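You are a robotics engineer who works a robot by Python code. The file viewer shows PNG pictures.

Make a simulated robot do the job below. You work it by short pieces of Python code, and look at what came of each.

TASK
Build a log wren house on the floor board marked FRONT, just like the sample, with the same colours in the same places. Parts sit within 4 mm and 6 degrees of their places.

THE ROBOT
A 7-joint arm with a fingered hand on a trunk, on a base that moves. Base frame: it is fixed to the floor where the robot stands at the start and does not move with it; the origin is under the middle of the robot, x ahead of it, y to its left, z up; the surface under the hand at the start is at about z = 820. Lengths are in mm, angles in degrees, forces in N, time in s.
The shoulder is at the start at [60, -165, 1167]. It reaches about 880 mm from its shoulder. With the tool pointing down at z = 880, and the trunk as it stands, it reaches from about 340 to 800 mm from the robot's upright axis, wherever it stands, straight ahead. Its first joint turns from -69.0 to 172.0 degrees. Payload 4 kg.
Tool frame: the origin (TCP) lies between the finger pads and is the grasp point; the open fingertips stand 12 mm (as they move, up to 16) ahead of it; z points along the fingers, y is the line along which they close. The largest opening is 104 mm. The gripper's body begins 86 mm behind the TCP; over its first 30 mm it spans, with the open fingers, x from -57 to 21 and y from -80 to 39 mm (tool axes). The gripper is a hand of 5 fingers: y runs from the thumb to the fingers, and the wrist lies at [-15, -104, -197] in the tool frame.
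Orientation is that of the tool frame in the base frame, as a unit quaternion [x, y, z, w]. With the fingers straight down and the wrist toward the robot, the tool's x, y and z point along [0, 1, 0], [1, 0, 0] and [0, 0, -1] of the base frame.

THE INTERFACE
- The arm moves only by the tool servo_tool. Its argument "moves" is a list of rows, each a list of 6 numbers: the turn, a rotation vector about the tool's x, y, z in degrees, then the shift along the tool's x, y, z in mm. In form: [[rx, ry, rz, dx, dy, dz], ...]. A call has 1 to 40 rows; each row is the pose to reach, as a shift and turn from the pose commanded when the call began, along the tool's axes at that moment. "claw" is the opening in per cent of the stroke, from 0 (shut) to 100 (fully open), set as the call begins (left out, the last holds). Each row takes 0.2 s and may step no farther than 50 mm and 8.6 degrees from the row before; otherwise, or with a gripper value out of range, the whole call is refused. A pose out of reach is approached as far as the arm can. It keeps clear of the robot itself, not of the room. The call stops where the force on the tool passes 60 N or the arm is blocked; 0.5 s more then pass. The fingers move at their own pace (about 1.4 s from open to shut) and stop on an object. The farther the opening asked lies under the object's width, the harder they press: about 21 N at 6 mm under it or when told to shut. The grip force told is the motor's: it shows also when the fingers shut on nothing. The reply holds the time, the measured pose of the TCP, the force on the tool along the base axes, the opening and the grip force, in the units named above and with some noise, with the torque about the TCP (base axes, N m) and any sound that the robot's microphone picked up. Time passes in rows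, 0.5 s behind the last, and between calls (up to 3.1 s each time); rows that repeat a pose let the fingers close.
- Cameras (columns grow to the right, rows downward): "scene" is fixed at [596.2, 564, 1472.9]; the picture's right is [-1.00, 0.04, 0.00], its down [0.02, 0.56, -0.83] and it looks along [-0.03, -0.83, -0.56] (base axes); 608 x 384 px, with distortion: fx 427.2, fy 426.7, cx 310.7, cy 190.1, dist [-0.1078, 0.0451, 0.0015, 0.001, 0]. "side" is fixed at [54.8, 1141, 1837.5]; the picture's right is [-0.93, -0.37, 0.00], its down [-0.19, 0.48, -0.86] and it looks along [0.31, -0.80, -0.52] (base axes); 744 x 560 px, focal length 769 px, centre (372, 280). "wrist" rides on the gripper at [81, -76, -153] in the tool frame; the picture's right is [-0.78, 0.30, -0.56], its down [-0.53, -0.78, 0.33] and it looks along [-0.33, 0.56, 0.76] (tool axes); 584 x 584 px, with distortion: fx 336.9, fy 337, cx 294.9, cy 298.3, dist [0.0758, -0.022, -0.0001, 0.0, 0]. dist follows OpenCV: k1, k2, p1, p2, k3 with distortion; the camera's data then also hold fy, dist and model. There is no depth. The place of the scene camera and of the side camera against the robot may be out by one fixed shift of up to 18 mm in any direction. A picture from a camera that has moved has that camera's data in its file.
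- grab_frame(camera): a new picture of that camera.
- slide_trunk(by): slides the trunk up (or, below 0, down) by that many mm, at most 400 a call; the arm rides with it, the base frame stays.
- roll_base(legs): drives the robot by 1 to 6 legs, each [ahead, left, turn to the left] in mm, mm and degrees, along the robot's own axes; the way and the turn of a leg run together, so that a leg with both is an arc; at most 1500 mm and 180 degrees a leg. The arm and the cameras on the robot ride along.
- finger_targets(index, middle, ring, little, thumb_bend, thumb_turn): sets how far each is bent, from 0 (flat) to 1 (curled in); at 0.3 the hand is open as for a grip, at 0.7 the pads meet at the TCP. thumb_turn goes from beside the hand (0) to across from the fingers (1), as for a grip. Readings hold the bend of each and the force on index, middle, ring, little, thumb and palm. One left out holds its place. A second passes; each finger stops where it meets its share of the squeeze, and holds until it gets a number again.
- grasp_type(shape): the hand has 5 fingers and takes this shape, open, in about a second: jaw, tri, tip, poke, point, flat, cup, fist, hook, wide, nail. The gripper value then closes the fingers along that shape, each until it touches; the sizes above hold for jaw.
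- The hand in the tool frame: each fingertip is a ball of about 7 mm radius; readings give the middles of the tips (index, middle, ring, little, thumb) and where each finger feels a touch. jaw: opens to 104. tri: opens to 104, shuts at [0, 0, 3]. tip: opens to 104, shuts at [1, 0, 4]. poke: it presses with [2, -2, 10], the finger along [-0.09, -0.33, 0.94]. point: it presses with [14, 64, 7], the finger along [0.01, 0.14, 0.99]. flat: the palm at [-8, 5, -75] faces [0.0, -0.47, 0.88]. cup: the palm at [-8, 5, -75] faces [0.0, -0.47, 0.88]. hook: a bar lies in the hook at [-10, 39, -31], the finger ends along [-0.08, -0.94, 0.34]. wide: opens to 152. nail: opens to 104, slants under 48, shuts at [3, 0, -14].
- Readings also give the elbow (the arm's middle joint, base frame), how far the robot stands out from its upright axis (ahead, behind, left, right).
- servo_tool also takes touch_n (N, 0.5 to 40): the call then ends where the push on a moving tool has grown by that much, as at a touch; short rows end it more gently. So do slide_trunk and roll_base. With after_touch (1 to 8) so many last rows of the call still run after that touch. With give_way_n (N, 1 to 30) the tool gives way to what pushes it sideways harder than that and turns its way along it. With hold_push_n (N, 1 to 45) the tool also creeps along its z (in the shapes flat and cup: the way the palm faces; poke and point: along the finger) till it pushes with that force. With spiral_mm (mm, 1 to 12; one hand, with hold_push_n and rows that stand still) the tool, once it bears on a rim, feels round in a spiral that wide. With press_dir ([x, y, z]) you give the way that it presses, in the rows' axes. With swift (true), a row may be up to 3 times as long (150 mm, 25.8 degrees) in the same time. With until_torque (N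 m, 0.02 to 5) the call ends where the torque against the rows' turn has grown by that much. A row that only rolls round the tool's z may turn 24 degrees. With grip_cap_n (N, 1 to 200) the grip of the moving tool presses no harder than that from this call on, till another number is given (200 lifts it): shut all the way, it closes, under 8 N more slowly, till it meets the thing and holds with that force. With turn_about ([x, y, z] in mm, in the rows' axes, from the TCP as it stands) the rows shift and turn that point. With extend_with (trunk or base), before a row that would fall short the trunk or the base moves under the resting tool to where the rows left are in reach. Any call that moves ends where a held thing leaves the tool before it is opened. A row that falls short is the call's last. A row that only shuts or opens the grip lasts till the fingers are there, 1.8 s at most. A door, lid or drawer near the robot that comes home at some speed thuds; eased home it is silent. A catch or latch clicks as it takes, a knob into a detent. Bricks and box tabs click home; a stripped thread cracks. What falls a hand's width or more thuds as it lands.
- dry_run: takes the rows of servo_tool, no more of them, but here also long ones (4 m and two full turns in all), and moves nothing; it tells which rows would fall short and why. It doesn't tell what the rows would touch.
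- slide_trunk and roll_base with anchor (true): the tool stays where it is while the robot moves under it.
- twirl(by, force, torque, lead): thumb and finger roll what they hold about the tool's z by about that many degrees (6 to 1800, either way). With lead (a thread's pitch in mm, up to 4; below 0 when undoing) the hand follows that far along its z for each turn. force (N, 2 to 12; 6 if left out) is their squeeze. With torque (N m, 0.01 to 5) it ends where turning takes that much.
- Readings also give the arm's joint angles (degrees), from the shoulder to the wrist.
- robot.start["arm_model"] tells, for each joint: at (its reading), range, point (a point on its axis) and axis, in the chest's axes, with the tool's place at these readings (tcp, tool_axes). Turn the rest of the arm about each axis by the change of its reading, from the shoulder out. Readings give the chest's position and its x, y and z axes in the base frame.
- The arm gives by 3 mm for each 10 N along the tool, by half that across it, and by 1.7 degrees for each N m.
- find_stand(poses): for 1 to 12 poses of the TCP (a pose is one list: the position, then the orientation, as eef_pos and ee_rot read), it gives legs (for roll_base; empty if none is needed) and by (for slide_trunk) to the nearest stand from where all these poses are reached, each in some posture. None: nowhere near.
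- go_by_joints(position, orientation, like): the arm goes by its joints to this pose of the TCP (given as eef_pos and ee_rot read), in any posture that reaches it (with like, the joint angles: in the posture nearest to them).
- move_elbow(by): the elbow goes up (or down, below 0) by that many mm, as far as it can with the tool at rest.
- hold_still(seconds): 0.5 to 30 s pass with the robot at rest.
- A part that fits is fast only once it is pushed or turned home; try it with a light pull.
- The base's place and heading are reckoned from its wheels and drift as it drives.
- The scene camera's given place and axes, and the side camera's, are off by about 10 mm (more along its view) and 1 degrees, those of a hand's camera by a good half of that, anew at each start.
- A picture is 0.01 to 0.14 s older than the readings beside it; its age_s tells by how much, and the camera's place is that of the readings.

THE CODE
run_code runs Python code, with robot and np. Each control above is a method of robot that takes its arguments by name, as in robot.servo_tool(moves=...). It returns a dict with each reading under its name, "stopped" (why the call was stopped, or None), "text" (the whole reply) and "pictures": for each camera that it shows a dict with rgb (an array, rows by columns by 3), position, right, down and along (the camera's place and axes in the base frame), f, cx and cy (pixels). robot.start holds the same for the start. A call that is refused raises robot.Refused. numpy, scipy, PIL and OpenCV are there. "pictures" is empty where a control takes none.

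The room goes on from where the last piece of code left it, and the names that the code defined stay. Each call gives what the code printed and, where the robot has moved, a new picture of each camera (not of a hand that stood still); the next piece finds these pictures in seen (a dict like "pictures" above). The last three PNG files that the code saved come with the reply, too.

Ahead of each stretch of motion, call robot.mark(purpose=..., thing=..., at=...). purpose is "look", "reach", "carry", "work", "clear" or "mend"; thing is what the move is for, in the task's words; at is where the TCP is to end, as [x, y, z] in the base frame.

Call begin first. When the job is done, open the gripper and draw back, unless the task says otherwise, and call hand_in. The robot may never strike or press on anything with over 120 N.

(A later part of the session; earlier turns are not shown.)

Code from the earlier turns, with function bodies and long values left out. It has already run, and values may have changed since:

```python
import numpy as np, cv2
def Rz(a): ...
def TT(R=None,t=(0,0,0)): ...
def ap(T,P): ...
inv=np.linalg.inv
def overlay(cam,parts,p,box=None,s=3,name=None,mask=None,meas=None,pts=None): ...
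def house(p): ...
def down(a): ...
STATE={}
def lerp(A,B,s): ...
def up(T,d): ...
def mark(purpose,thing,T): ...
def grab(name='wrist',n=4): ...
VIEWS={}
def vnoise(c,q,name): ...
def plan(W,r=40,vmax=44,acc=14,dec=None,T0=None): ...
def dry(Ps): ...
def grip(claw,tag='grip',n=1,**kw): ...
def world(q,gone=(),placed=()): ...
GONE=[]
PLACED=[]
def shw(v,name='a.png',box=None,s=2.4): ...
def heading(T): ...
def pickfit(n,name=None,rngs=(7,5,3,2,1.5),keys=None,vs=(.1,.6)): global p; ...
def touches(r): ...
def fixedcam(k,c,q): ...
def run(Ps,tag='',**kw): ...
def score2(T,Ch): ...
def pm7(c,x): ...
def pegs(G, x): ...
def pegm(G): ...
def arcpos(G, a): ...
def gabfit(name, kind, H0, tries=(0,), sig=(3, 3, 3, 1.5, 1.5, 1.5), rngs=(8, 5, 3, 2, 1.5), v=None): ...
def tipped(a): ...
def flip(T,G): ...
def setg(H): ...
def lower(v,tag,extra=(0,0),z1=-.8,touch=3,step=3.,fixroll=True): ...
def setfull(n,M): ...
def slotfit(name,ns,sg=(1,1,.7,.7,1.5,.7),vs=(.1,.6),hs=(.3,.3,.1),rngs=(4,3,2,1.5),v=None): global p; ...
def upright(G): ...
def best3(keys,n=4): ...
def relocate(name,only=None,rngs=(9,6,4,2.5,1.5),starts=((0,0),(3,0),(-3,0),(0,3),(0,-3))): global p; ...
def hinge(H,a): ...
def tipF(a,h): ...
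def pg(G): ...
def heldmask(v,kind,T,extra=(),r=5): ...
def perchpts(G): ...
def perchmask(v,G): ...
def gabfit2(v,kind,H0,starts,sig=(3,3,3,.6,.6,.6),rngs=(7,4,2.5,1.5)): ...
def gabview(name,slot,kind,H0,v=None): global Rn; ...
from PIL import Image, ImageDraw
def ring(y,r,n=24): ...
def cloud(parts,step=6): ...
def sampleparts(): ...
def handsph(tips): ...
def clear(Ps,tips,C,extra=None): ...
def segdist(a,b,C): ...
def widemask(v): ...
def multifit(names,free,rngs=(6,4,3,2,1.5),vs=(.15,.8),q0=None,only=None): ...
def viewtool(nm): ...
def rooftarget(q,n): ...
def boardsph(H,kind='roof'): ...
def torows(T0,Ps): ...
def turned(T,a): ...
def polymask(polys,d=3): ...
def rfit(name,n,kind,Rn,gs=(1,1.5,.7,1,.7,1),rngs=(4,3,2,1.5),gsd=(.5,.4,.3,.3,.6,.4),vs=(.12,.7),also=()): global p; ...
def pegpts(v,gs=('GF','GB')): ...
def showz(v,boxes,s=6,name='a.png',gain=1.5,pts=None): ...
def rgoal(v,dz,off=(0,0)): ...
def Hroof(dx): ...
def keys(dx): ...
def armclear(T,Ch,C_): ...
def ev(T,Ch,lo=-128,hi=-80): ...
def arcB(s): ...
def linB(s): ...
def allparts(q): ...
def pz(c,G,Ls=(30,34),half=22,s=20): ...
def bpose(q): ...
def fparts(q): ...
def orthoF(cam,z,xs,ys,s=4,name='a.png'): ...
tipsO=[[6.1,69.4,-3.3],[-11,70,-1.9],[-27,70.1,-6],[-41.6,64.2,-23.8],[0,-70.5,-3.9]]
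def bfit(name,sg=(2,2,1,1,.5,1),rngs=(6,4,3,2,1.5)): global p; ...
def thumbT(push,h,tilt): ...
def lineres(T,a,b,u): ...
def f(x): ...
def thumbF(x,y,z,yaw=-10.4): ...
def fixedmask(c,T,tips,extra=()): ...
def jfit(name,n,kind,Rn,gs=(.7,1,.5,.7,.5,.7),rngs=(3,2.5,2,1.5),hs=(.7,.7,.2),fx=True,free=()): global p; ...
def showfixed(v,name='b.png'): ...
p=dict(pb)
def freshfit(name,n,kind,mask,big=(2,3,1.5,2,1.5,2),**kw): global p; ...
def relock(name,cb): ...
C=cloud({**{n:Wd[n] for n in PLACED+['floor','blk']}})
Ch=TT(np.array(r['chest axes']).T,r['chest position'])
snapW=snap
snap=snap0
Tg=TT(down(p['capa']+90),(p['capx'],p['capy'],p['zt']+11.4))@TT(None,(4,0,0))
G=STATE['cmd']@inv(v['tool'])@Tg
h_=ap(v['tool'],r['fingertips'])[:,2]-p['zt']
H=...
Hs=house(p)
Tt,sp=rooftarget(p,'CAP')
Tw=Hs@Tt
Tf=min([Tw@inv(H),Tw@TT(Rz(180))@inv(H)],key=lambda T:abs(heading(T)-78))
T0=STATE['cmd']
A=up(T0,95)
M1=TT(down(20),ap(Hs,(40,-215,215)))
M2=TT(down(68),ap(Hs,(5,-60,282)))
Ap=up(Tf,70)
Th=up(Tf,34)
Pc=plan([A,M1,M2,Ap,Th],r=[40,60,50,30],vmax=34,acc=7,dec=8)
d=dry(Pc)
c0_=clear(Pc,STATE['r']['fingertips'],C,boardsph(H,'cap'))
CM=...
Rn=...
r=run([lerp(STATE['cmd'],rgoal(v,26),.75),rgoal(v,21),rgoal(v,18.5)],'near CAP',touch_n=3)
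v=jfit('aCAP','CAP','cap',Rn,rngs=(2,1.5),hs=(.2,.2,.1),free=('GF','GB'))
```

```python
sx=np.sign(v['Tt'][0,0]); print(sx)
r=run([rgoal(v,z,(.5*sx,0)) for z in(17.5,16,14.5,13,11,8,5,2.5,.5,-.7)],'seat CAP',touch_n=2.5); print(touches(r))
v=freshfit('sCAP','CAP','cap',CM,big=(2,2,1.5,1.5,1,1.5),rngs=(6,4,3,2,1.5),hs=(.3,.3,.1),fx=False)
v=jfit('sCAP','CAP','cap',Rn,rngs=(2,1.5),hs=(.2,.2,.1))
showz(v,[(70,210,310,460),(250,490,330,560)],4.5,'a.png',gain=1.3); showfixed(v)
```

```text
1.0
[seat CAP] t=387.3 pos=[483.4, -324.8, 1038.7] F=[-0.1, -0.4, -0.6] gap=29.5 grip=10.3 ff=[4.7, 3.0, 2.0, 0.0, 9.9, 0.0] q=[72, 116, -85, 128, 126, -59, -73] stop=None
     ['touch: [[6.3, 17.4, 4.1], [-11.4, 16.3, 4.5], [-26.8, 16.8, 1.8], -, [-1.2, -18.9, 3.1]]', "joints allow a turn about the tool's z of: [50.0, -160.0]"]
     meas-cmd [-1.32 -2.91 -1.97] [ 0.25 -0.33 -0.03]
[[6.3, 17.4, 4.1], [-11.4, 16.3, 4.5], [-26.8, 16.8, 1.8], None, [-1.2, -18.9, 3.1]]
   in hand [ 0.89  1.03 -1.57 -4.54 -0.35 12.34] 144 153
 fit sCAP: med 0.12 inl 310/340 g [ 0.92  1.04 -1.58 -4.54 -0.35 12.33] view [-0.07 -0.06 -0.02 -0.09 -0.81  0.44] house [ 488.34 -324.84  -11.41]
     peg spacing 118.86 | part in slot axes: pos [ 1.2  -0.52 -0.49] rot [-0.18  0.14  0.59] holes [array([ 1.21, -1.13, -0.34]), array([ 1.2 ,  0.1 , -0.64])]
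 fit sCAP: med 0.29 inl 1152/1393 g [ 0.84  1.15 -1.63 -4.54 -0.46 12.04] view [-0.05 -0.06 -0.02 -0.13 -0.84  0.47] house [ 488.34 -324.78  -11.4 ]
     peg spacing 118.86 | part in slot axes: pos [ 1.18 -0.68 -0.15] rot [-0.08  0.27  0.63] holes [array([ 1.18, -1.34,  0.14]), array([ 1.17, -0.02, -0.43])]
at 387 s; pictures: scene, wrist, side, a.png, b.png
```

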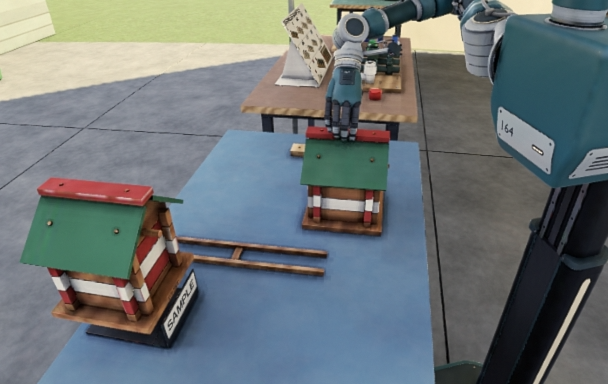

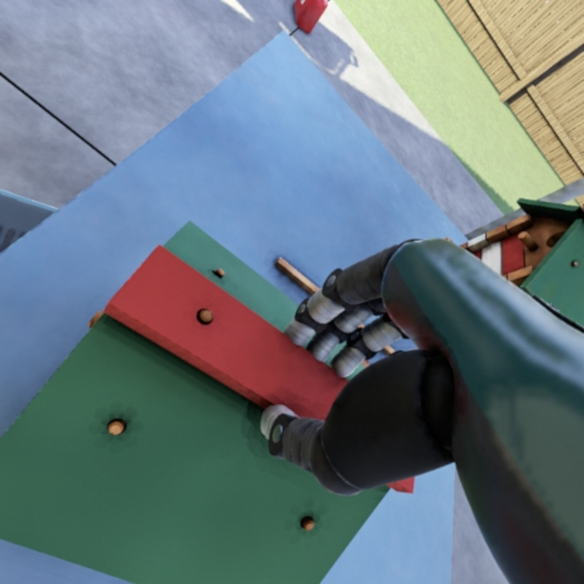

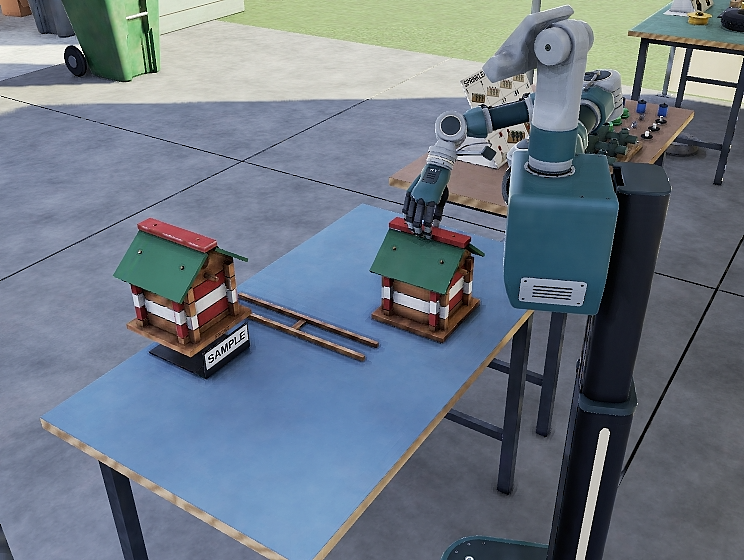

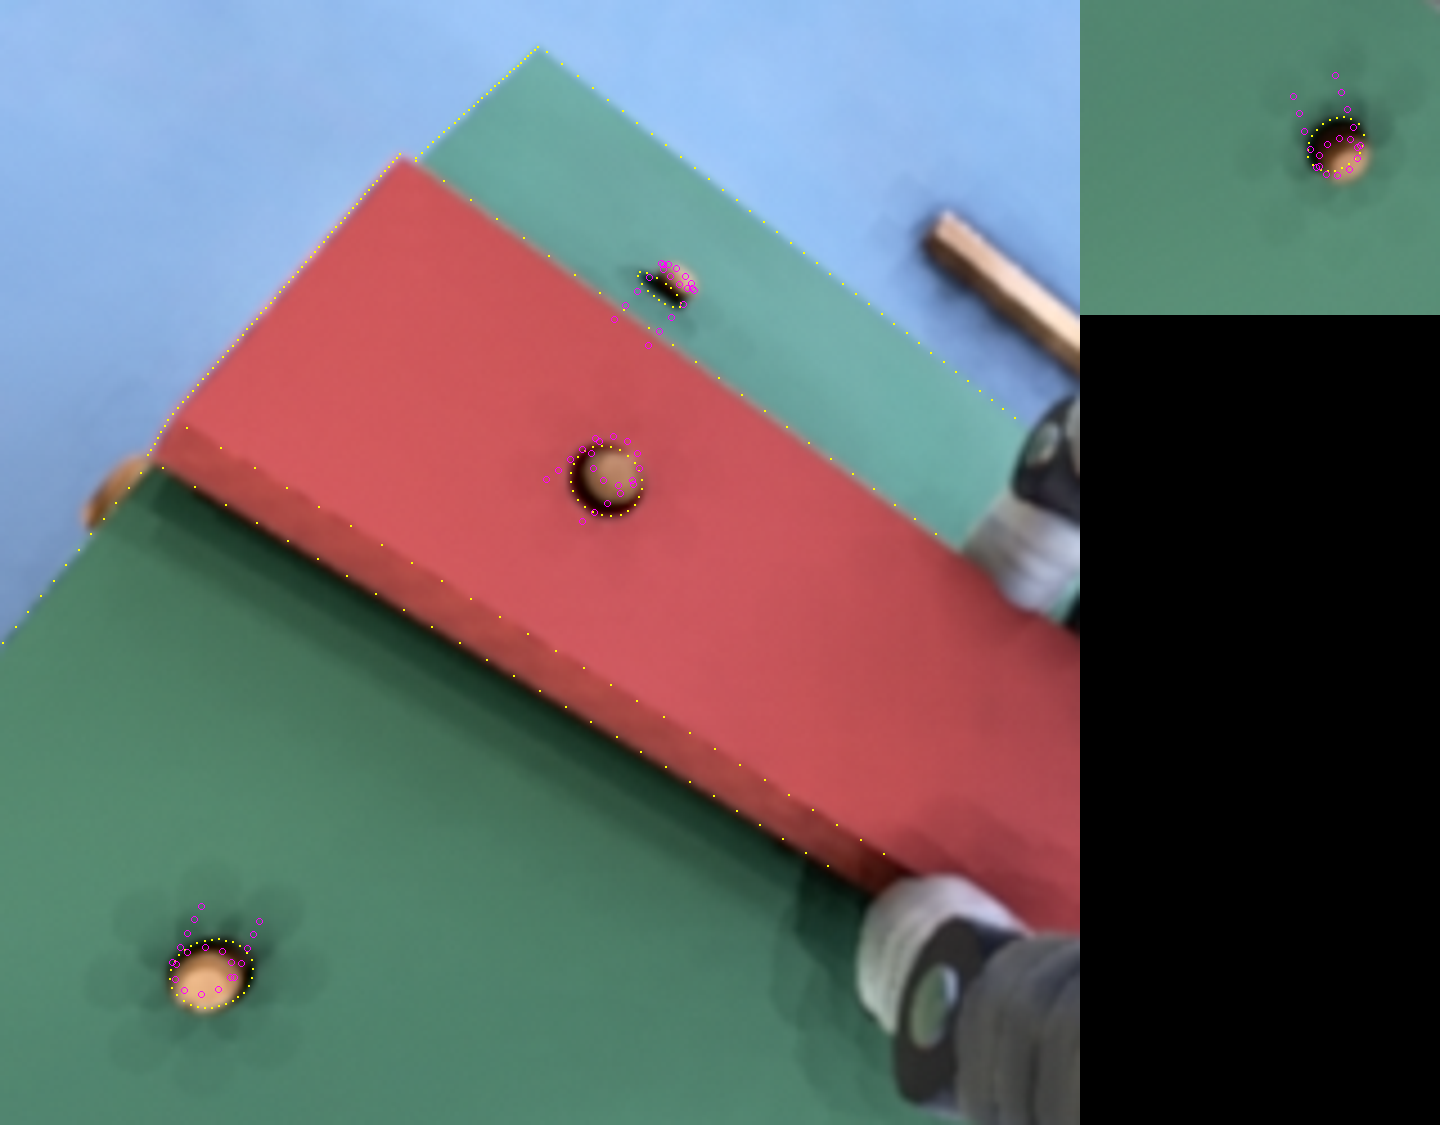

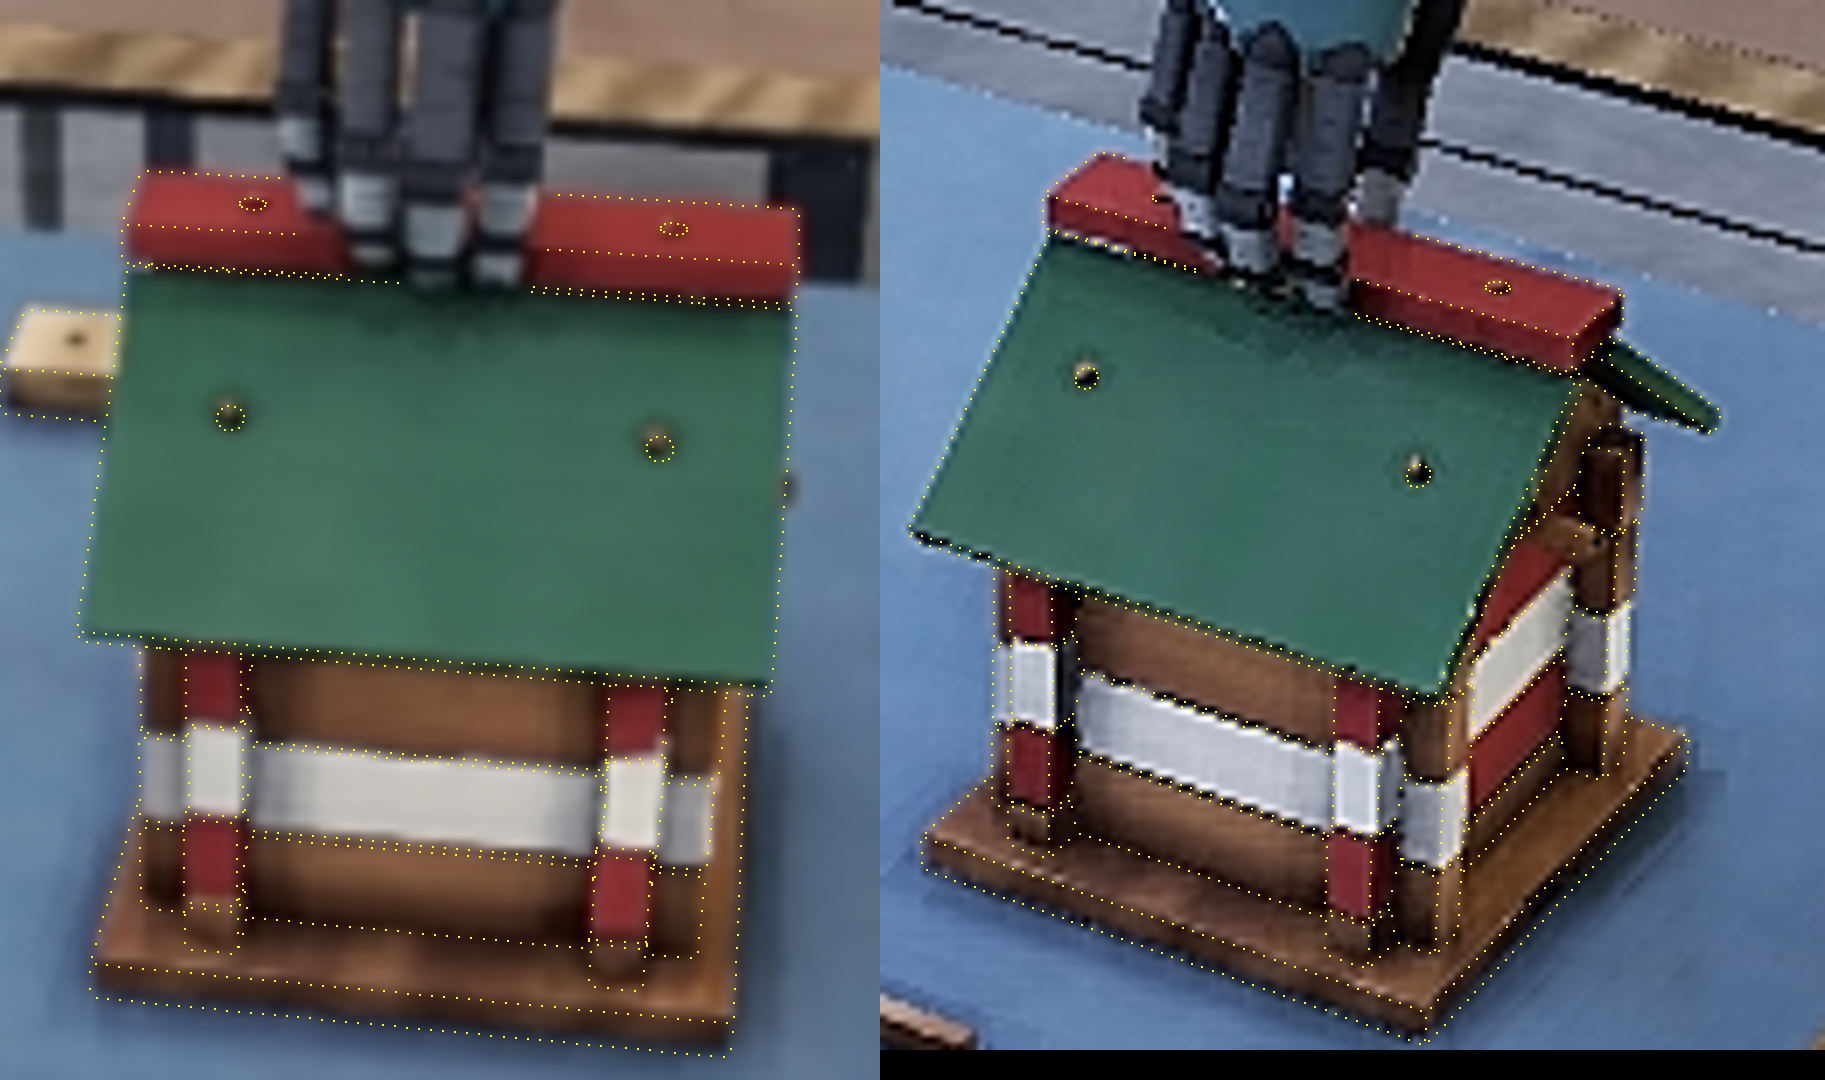

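```python
mark('clear','ridge cap',up(STATE['cmd'],90))
r=grip(62/152*100,'open',2); print(r['fingertips'],r['finger_gap'],touches(r))
setfull('CAP',v['M']); PLACED.append('CAP'); vs_=v
v=snap('oCAP',8); v['mask']=v['mask']|CM
v=slotfit('oCAP',['CAP','RR','RL'],sg=(.8,.8,.7,.7,.6,.6),v=v,rngs=(4,3,2,1.5))
G_=v['parts']['GF'][1]
def pz2(c,G,Ls=(32,35),half=14,s=30,cen=32,gain=1.2,off=(0,0)):
    u=c.proj(ap(G,(0,7.9+cen,p['ph']))); x0,y0=int(u[0]-half),int(u[1]-half); im=np.asarray(c.img,np.float32)[y0:y0+2*half,x0:x0+2*half]
    cr=cv2.resize(im,None,fx=s,fy=s,interpolation=cv2.INTER_CUBIC); cr=(np.clip(cr/255*gain,0,1)**.8*255).astype(np.uint8); I=Image.fromarray(cr); d=ImageDraw.Draw(I)
    for y,col in zip((0,)+tuple(Ls),('yellow','cyan','magenta')):
        for a in np.linspace(0,2*np.pi,24,endpoint=False):
            w=(c.proj(ap(G,(5.5*np.cos(a)+off[0]*(y>0),7.9+y,p['ph']+5.5*np.sin(a)+off[1]*(y>0))))-[x0,y0]+.5)*s; d.ellipse([w[0]-2,w[1]-2,w[0]+2,w[1]+2],fill=col)
    return I
def side_by_side(Is,name):
    O=Image.new('RGB',(sum(i.width for i in Is),max(i.height for i in Is))); x=0
    for i in Is: O.paste(i,(x,0)); x+=i.width
    O.save(name)
side_by_side([pz2(v['cam'],G_,off=(-1.5,-1.2)),pz2(v['cam'],allparts(p)['sGF'][1],cen=18,half=20,s=21)],'a.png')
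```

```text
[open] t=388.9 pos=[483.3, -324.9, 1038.8] F=[0.3, -0.2, 0.9] gap=60.6 grip=0.1 ff=[0.0, 0.1, 0.1, 0.0, 0.0, 0.0] q=[72, 116, -85, 128, 126, -59, -73] stop=None
     ['mean force: [0.01, 0.0, -0.04]', "joints allow a turn about the tool's z of: [50.0, -160.0]"]
     meas-cmd [-1.42 -3.01 -1.87] [ 0.25 -0.33 -0.03]
[[5.8, 38.3, 4.7], [-11.2, 38.0, 4.0], [-28.3, 39.4, 0.7], [-42.8, 40.6, -12.6], [-0.4, -38.9, 3.4]] 60.6 [None, None, None, None, None]
 fit oCAP med 0.09 inl 256 / 270 house [ 488.33 -324.67  -11.41]
    CAP [ 0.45 -1.63 -0.12 -0.29 -0.1   0.57] sd [0.39 0.46 0.55 0.54 0.43 0.24]
    RR [ 0.77 -1.68 -0.36 -0.05  0.24  0.35] sd [0.42 0.47 0.55 0.34 0.3  0.21]
    RL [-0.47 -0.57 -0.66  0.12  0.14  0.3 ] sd [0.45 0.61 0.64 0.39 0.35 0.3 ]
at 389 s; pictures: scene, wrist, side, a.png
```

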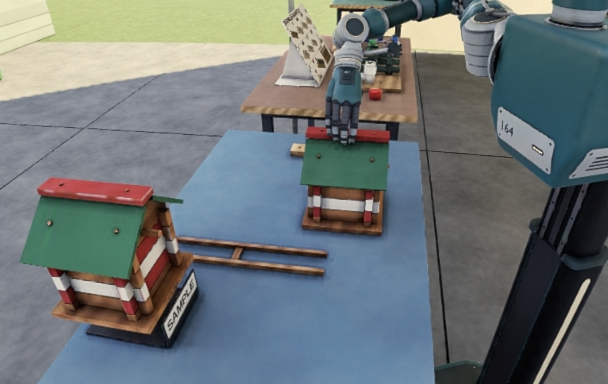

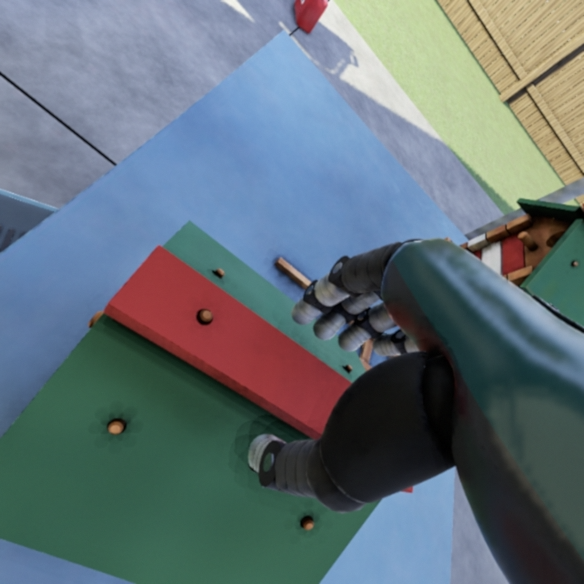

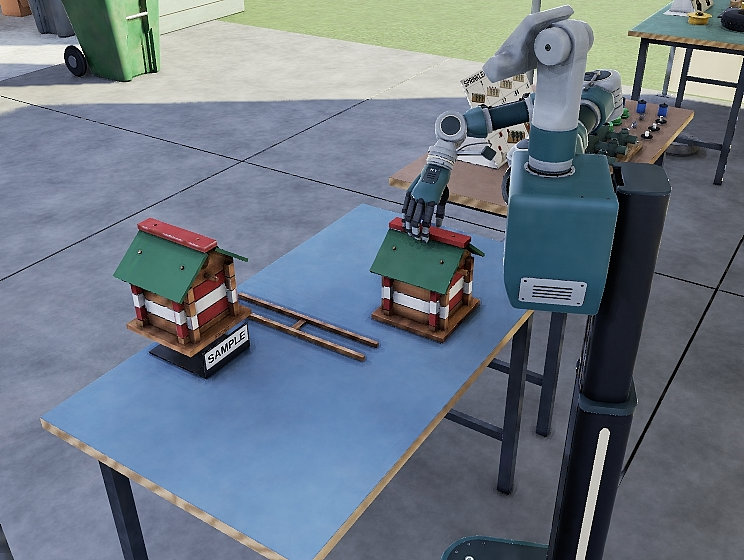

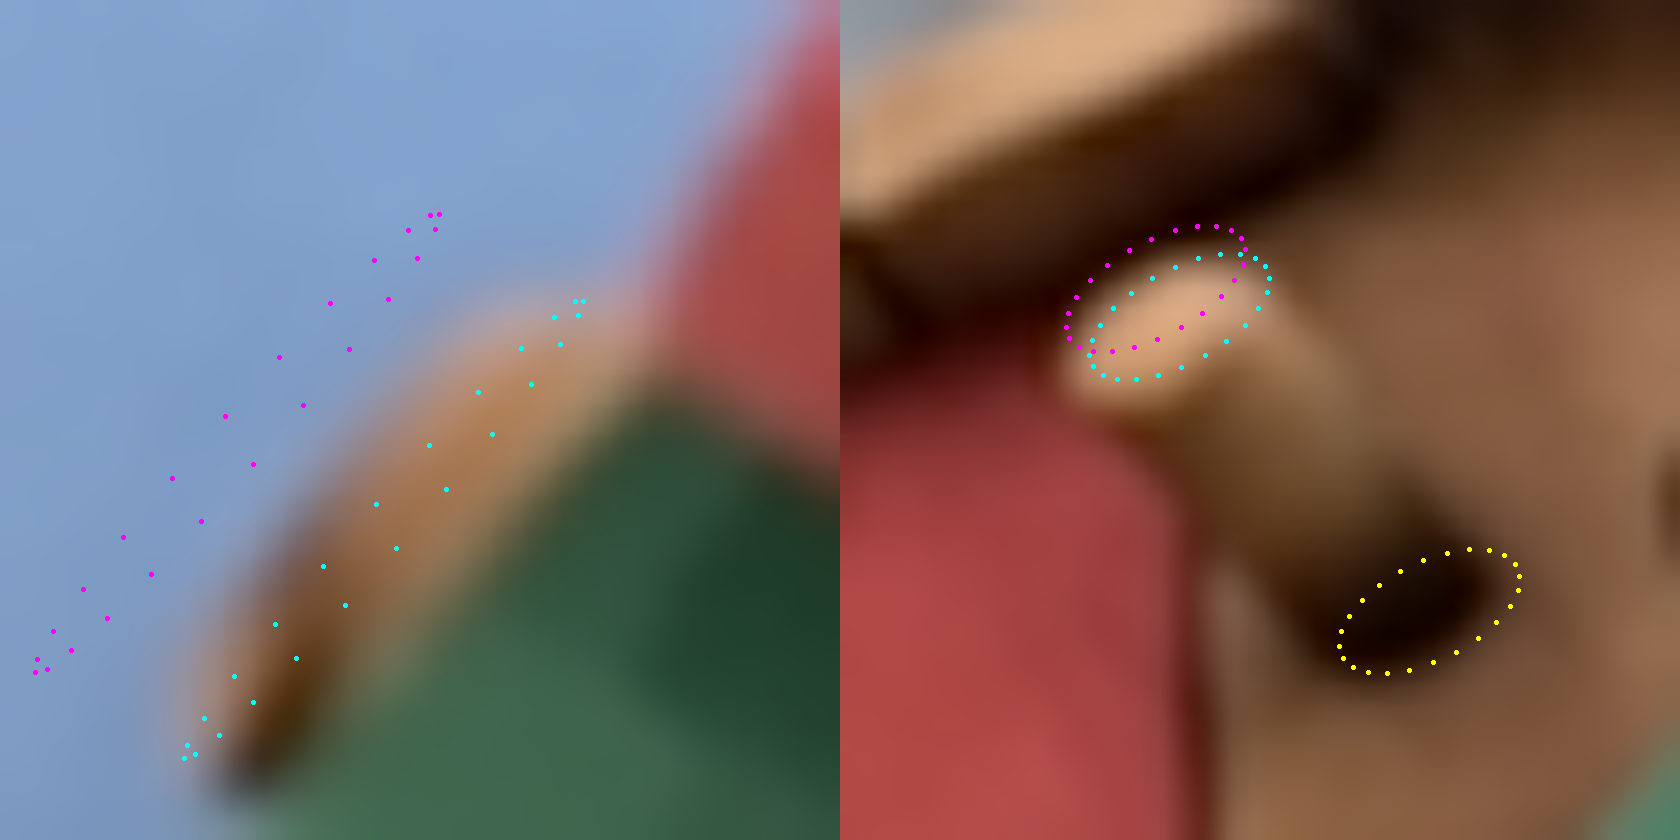

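```python
Wd=world(p,GONE,PLACED); Hs=house(p); C=cloud({n:Wd[n] for n in PLACED+['floor']}); T0=STATE['cmd']
Te=TT(down(62),ap(Hs,(-45,-205,300))); A=up(T0,75)
Ps=plan([A,Te],r=55,acc=11,dec=10); d=dry(Ps); print(len(Ps),d.splitlines()[0],clear(Ps,tipsO,C),[round(score2(T,Ch)[0]) for T in Ps])
if d.startswith('every row'):
    mark('clear','wren house',Te); r=run(Ps,'draw back',claw=104/152*100); print(r['elbow'])
    v=snapW('end',8); v=slotfit('end',['CAP','RR','RL','GF'],sg=(.8,.8,.7,.7,.6,.6),v=v,rngs=(5,4,3,2,1.5)); shw(v,'a.png',None,2)
```

```text
11 every row is in reach [ 42  47  64  73  76  80  94 113 129 140 145] [17, 17, 17, 18, 22, 20, 18, 16, 15, 15, 14]
[draw back] t=391.5 pos=[400.5, -518.5, 1131.7] F=[0.1, 0.9, -0.4] gap=97.3 grip=0.0 ff=[0.0, 0.0, 0.0, 0.0, 0.1, 0.1] q=[78, 136, -79, 104, 136, -86, -84] stop=None
     ["joints allow a turn about the tool's z of: [280.0, -110.0]"]
     meas-cmd [-3.18 -1.77 -2.56] [ 0.47 -0.47 -0.13]
[70.5, -485.9, 1322.4]
 fit end med 0.12 inl 434 / 494 house [ 488.35 -324.6   -11.41]
    CAP [ 0.41 -1.85 -0.41 -0.48 -0.16  0.52] sd [0.46 0.55 0.52 0.43 0.38 0.39]
    RR [ 0.63 -1.92 -0.56  0.02  0.26  0.49] sd [0.61 0.37 0.61 0.66 0.45 0.27]
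    RL [-0.53 -0.6  -0.69  0.02  0.12  0.36] sd [0.57 0.74 0.65 0.52 0.44 0.5 ]
    GF [ 0.27 -1.21  0.04 -0.13 -0.31 -0.22] sd [0.8 0.8 0.7 0.7 0.6 0.6]
at 394 s; pictures: scene, wrist, side, a.png
```

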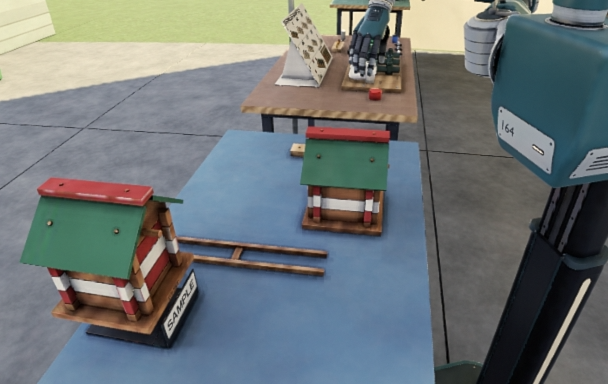

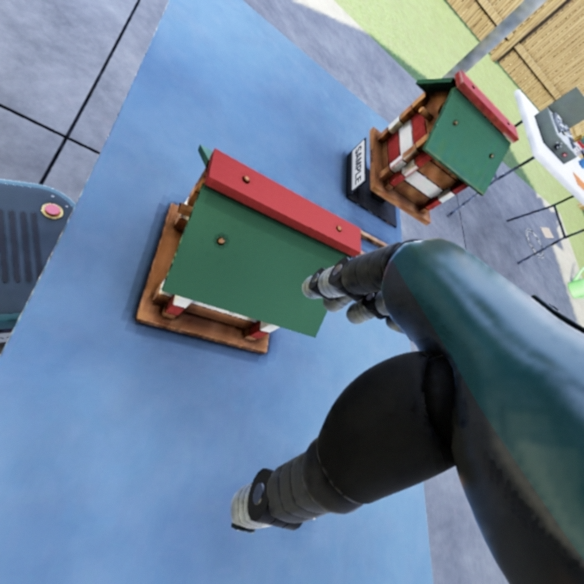

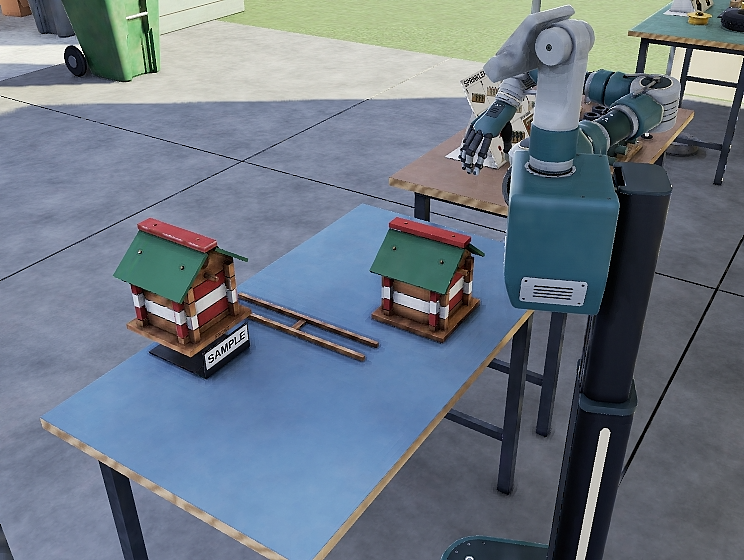

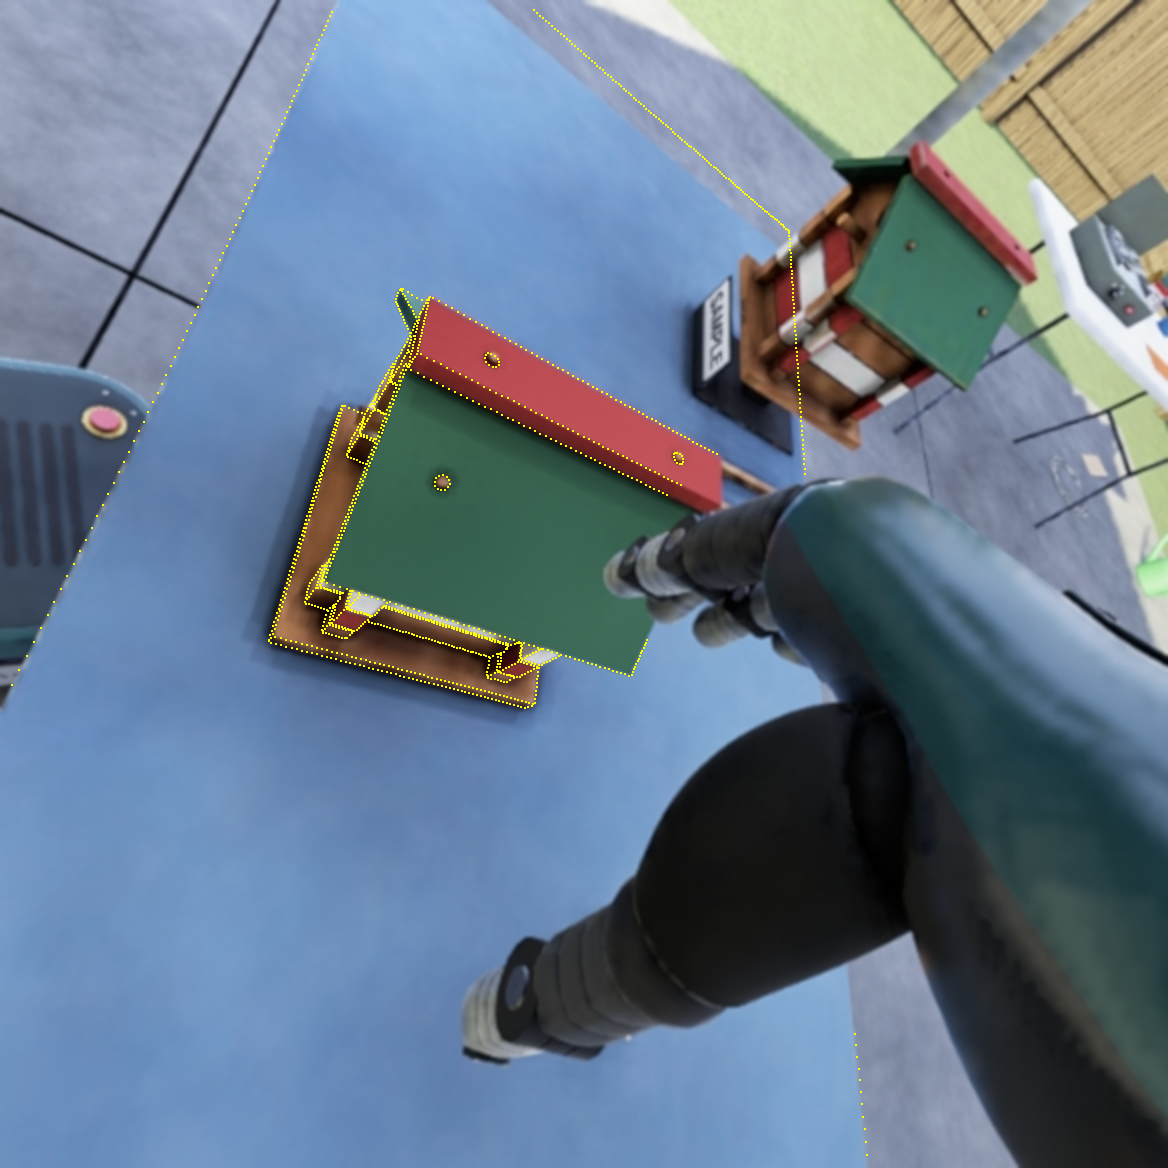

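```python
sc=grab('scene',8); sd_=grab('side',8)
def cz(c,box,H_=560,g=1.25):
    x0,y0,x1,y1=box; s=H_/(y1-y0); im=cv2.resize(np.asarray(c.img,np.float32)[y0:y1,x0:x1],None,fx=s,fy=s,interpolation=cv2.INTER_CUBIC); return Image.fromarray((np.clip(im/255*g,0,1)**.85*255).astype(np.uint8))
side_by_side([cz(sd_,(105,210,260,365),800),cz(sd_,(360,210,495,345),800)],'a.png')
side_by_side([cz(sc,(15,170,205,350),800),cz(sc,(285,120,405,240),800)],'b.png')
side_by_side([cz(v['c'],(355,60,525,230),760),pz2(v['cam'],v['parts']['GF'][1],Ls=(33,),half=19,s=20,cen=25,gain=1.5,off=(-1.5,-1.2))],'c.png')
for n in PLACED:
    o=np.array([p.get(f'{n}_{k}',0.) for k in 'xyzrpa']); print(n,o,'|',round(np.linalg.norm(o[:3]),1),round(np.linalg.norm(o[3:]),1))
```

```text
Rt0 [ 0.65 -0.37  0.63  0.    0.   -0.05] | 1.0 0.1
L0 [ 0.36 -0.33  0.63  0.    0.   -0.02] | 0.8 0.0
K0 [ 0.79 -0.4   0.56  0.    0.    0.39] | 1.0 0.4
F0 [0.67 0.16 0.82 0.   0.   0.24] | 1.1 0.2
L1 [ 0.07 -0.42  1.11  0.    0.   -0.12] | 1.2 0.1
Rt1 [ 1.82 -0.03  0.64  0.    0.   -0.03] | 1.9 0.0
F1 [ 0.45 -0.44  1.7   0.    0.    0.94] | 1.8 0.9
K1 [-0.25 -0.2   1.23  0.    0.    0.85] | 1.3 0.8
L2 [-0.79 -0.62  1.22  0.    0.    0.35] | 1.6 0.3
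Rt2 [ 1.07 -0.4   0.93  0.    0.    0.29] | 1.5 0.3
F2 [ 0.11 -0.9   0.91  0.    0.    0.07] | 1.3 0.1
K2 [ 0.15 -0.38  0.3   0.    0.    0.73] | 0.5 0.7
L3 [-0.09 -0.47  0.31  0.    0.    0.2 ] | 0.6 0.2
Rt3 [ 0.04 -0.53  0.72  0.    0.   -0.12] | 0.9 0.1
GB [-0.78 -1.16  0.51  0.02 -0.36  0.67] | 1.5 0.8
GF [ 0.27 -1.21  0.04 -0.13 -0.31 -0.22] | 1.2 0.4
RL [-0.53 -0.6  -0.69  0.02  0.12  0.36] | 1.1 0.4
RR [ 0.63 -1.92 -0.56  0.02  0.26  0.49] | 2.1 0.6
CAP [ 0.41 -1.85 -0.41 -0.48 -0.16  0.52] | 1.9 0.7
at 400 s; pictures: a.png, b.png, c.png
```

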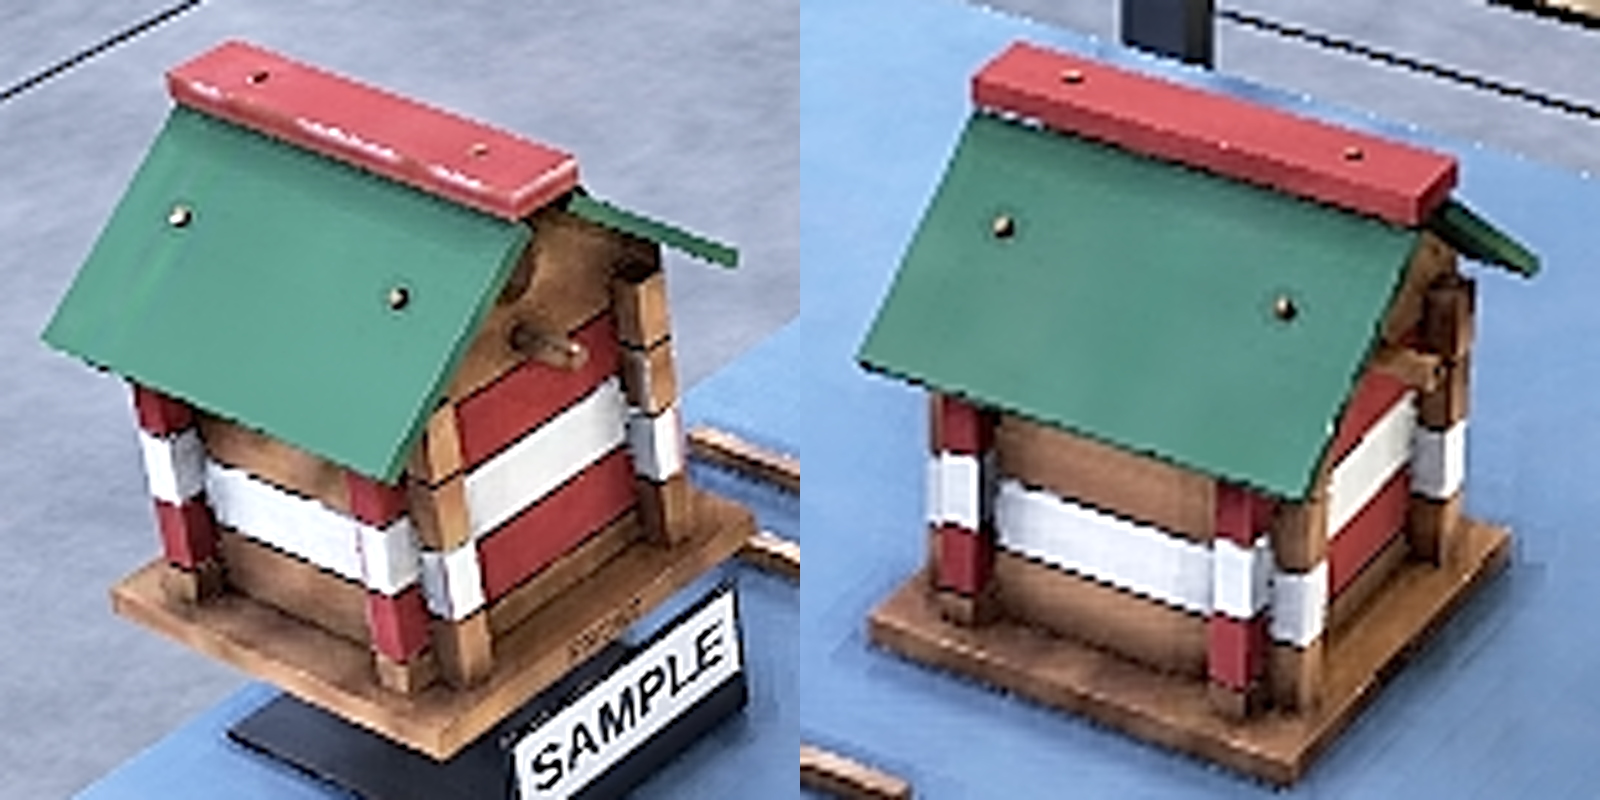

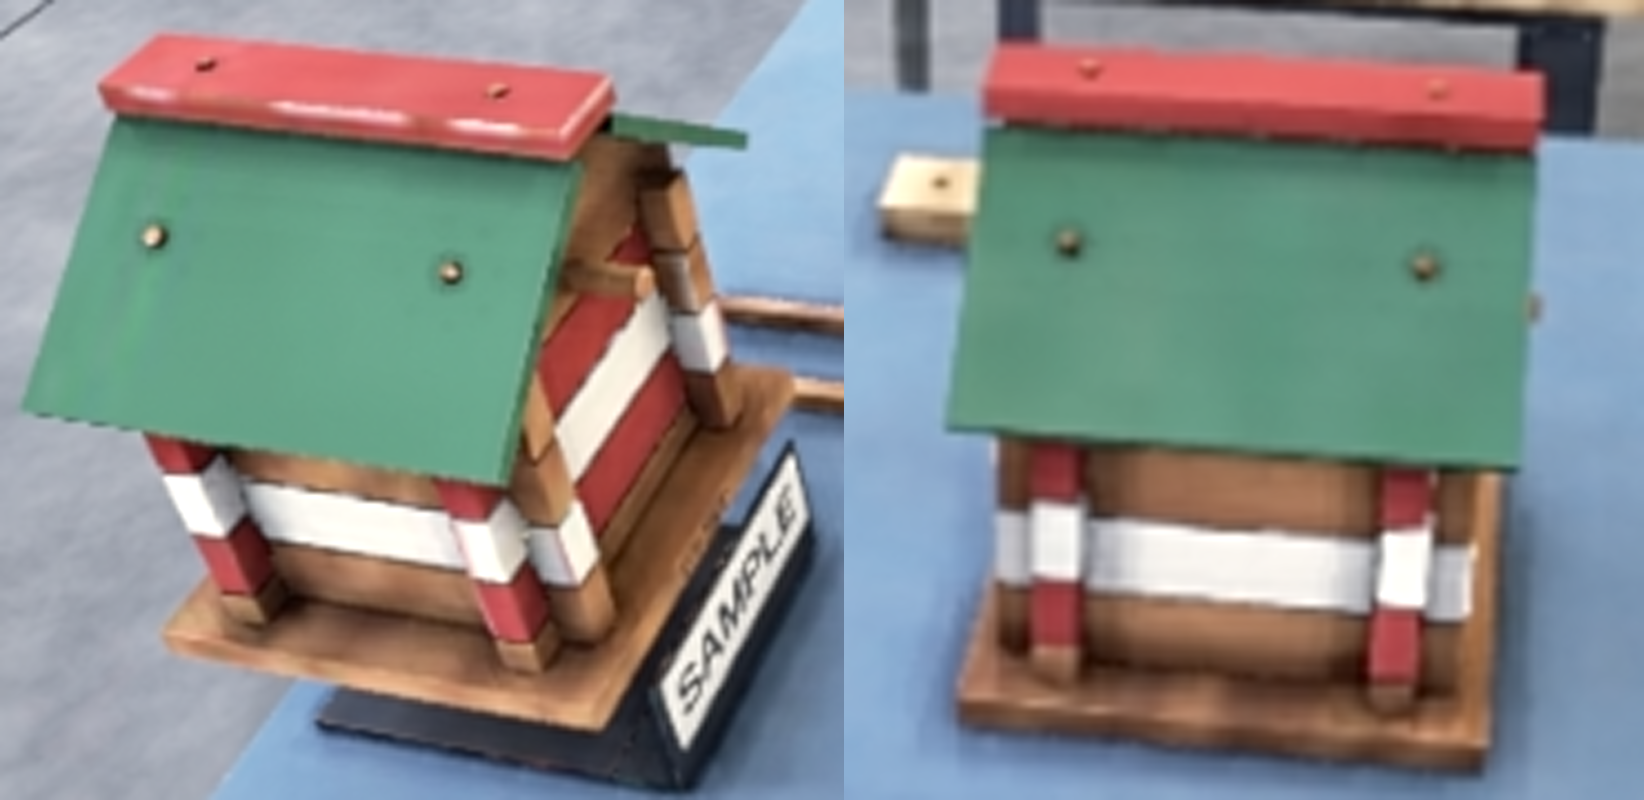

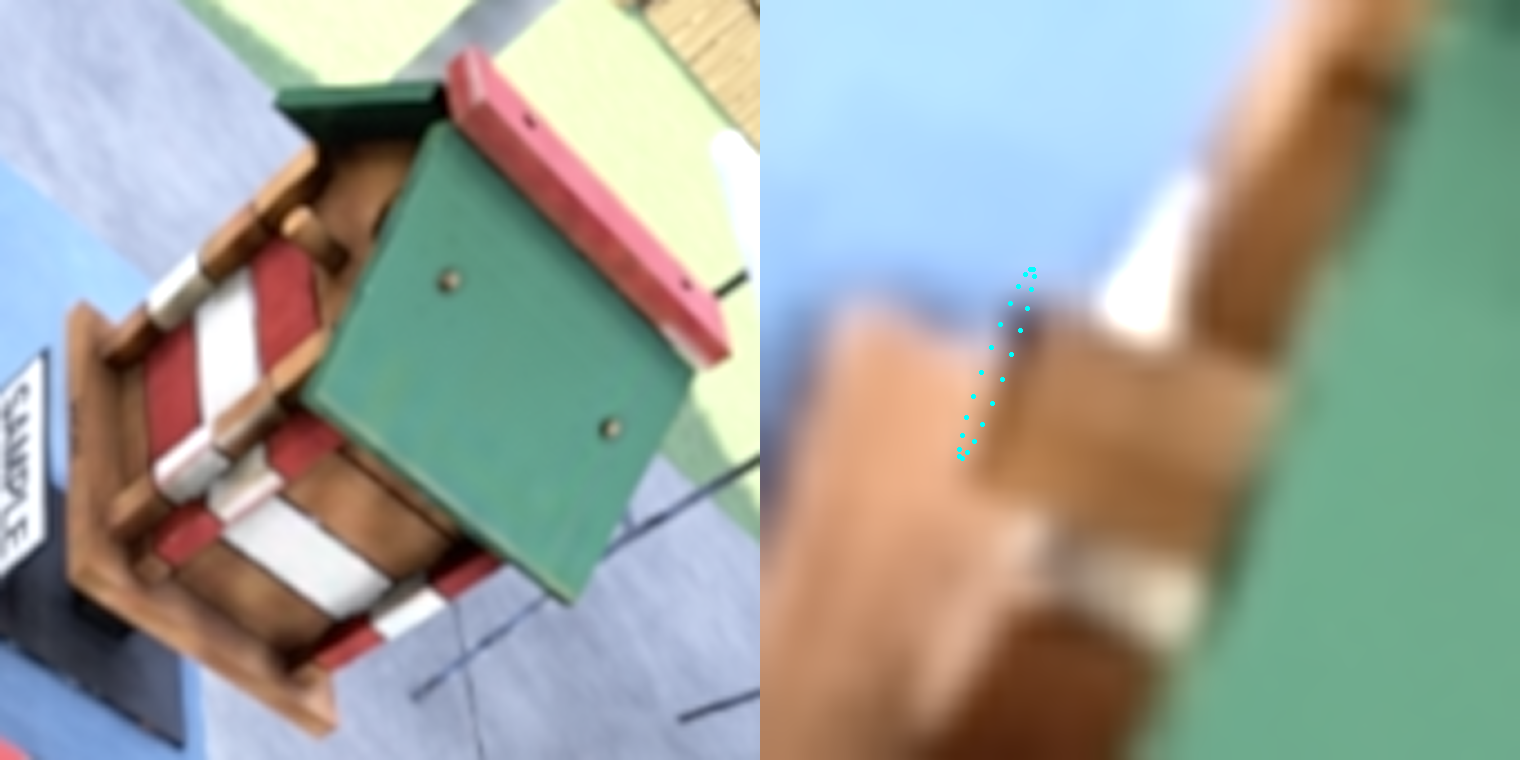

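```python
Wd=world(p,GONE,PLACED); G_=Wd['GF'][1]
cs=vnoise(fixedcam('side',sd_.copy(),p),p,'Fside'); cc=vnoise(fixedcam('scene',sc.copy(),p),p,'Fscene')
cams={'end':VIEWS['end']['cam'],'oCAP':VIEWS['oCAP']['cam'],'hCAP':VIEWS['hCAP']['cam'],'side':cs,'scene':cc}
def pdraw(c,G,x,half,s,cen=26,gain=1.5):
    u=c.proj(ap(G,(0,7.9+cen,p['ph']))); x0,y0=int(u[0]-half),int(u[1]-half); im=np.asarray(c.img,np.float32)[y0:y0+2*half,x0:x0+2*half]
    cr=cv2.resize(im,None,fx=s,fy=s,interpolation=cv2.INTER_CUBIC); I=Image.fromarray((np.clip(cr/255*gain,0,1)**.8*255).astype(np.uint8)); d=ImageDraw.Draw(I)
    for xx,col in x:
        for P in pg(G)(c,xx)[0]:
            w=(c.proj(P)-[x0,y0]+.5)*s; d.ellipse([w[0]-2,w[1]-2,w[0]+2,w[1]+2],fill=col)
    return I
X=[([0,0,0,0,32.5],'cyan'),([0,-.5,0,-3.15,32.5],'magenta')]
side_by_side([pdraw(cams['end'],G_,X,16,20),pdraw(cams['oCAP'],G_,X,16,20,30,1.2),pdraw(cs,G_,X,11,29)],'a.png')
side_by_side([pdraw(cams['end'],G_,[],16,20),pdraw(cams['oCAP'],G_,[],16,20,30,1.2),pdraw(cs,G_,[],11,29)],'b.png')
for k,c in cams.items():
    d=inv(G_)[:3,:3]@(ap(G_,(0,40,p['ph']))-c.t); print(k,d/np.linalg.norm(d),round(np.linalg.norm(d)/c.fx,2),'mm/px')
```

```text
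end [ 0.62 -0.1  -0.78] 1.21 mm/px
oCAP [ 0.31  0.07 -0.95] 0.7 mm/px
hCAP [ 0.28  0.07 -0.96] 0.8 mm/px
side [-0.78 -0.36 -0.51] 2.23 mm/px
scene [-0.87  0.03 -0.5 ] 2.38 mm/px
at 400 s; pictures: a.png, b.png
```

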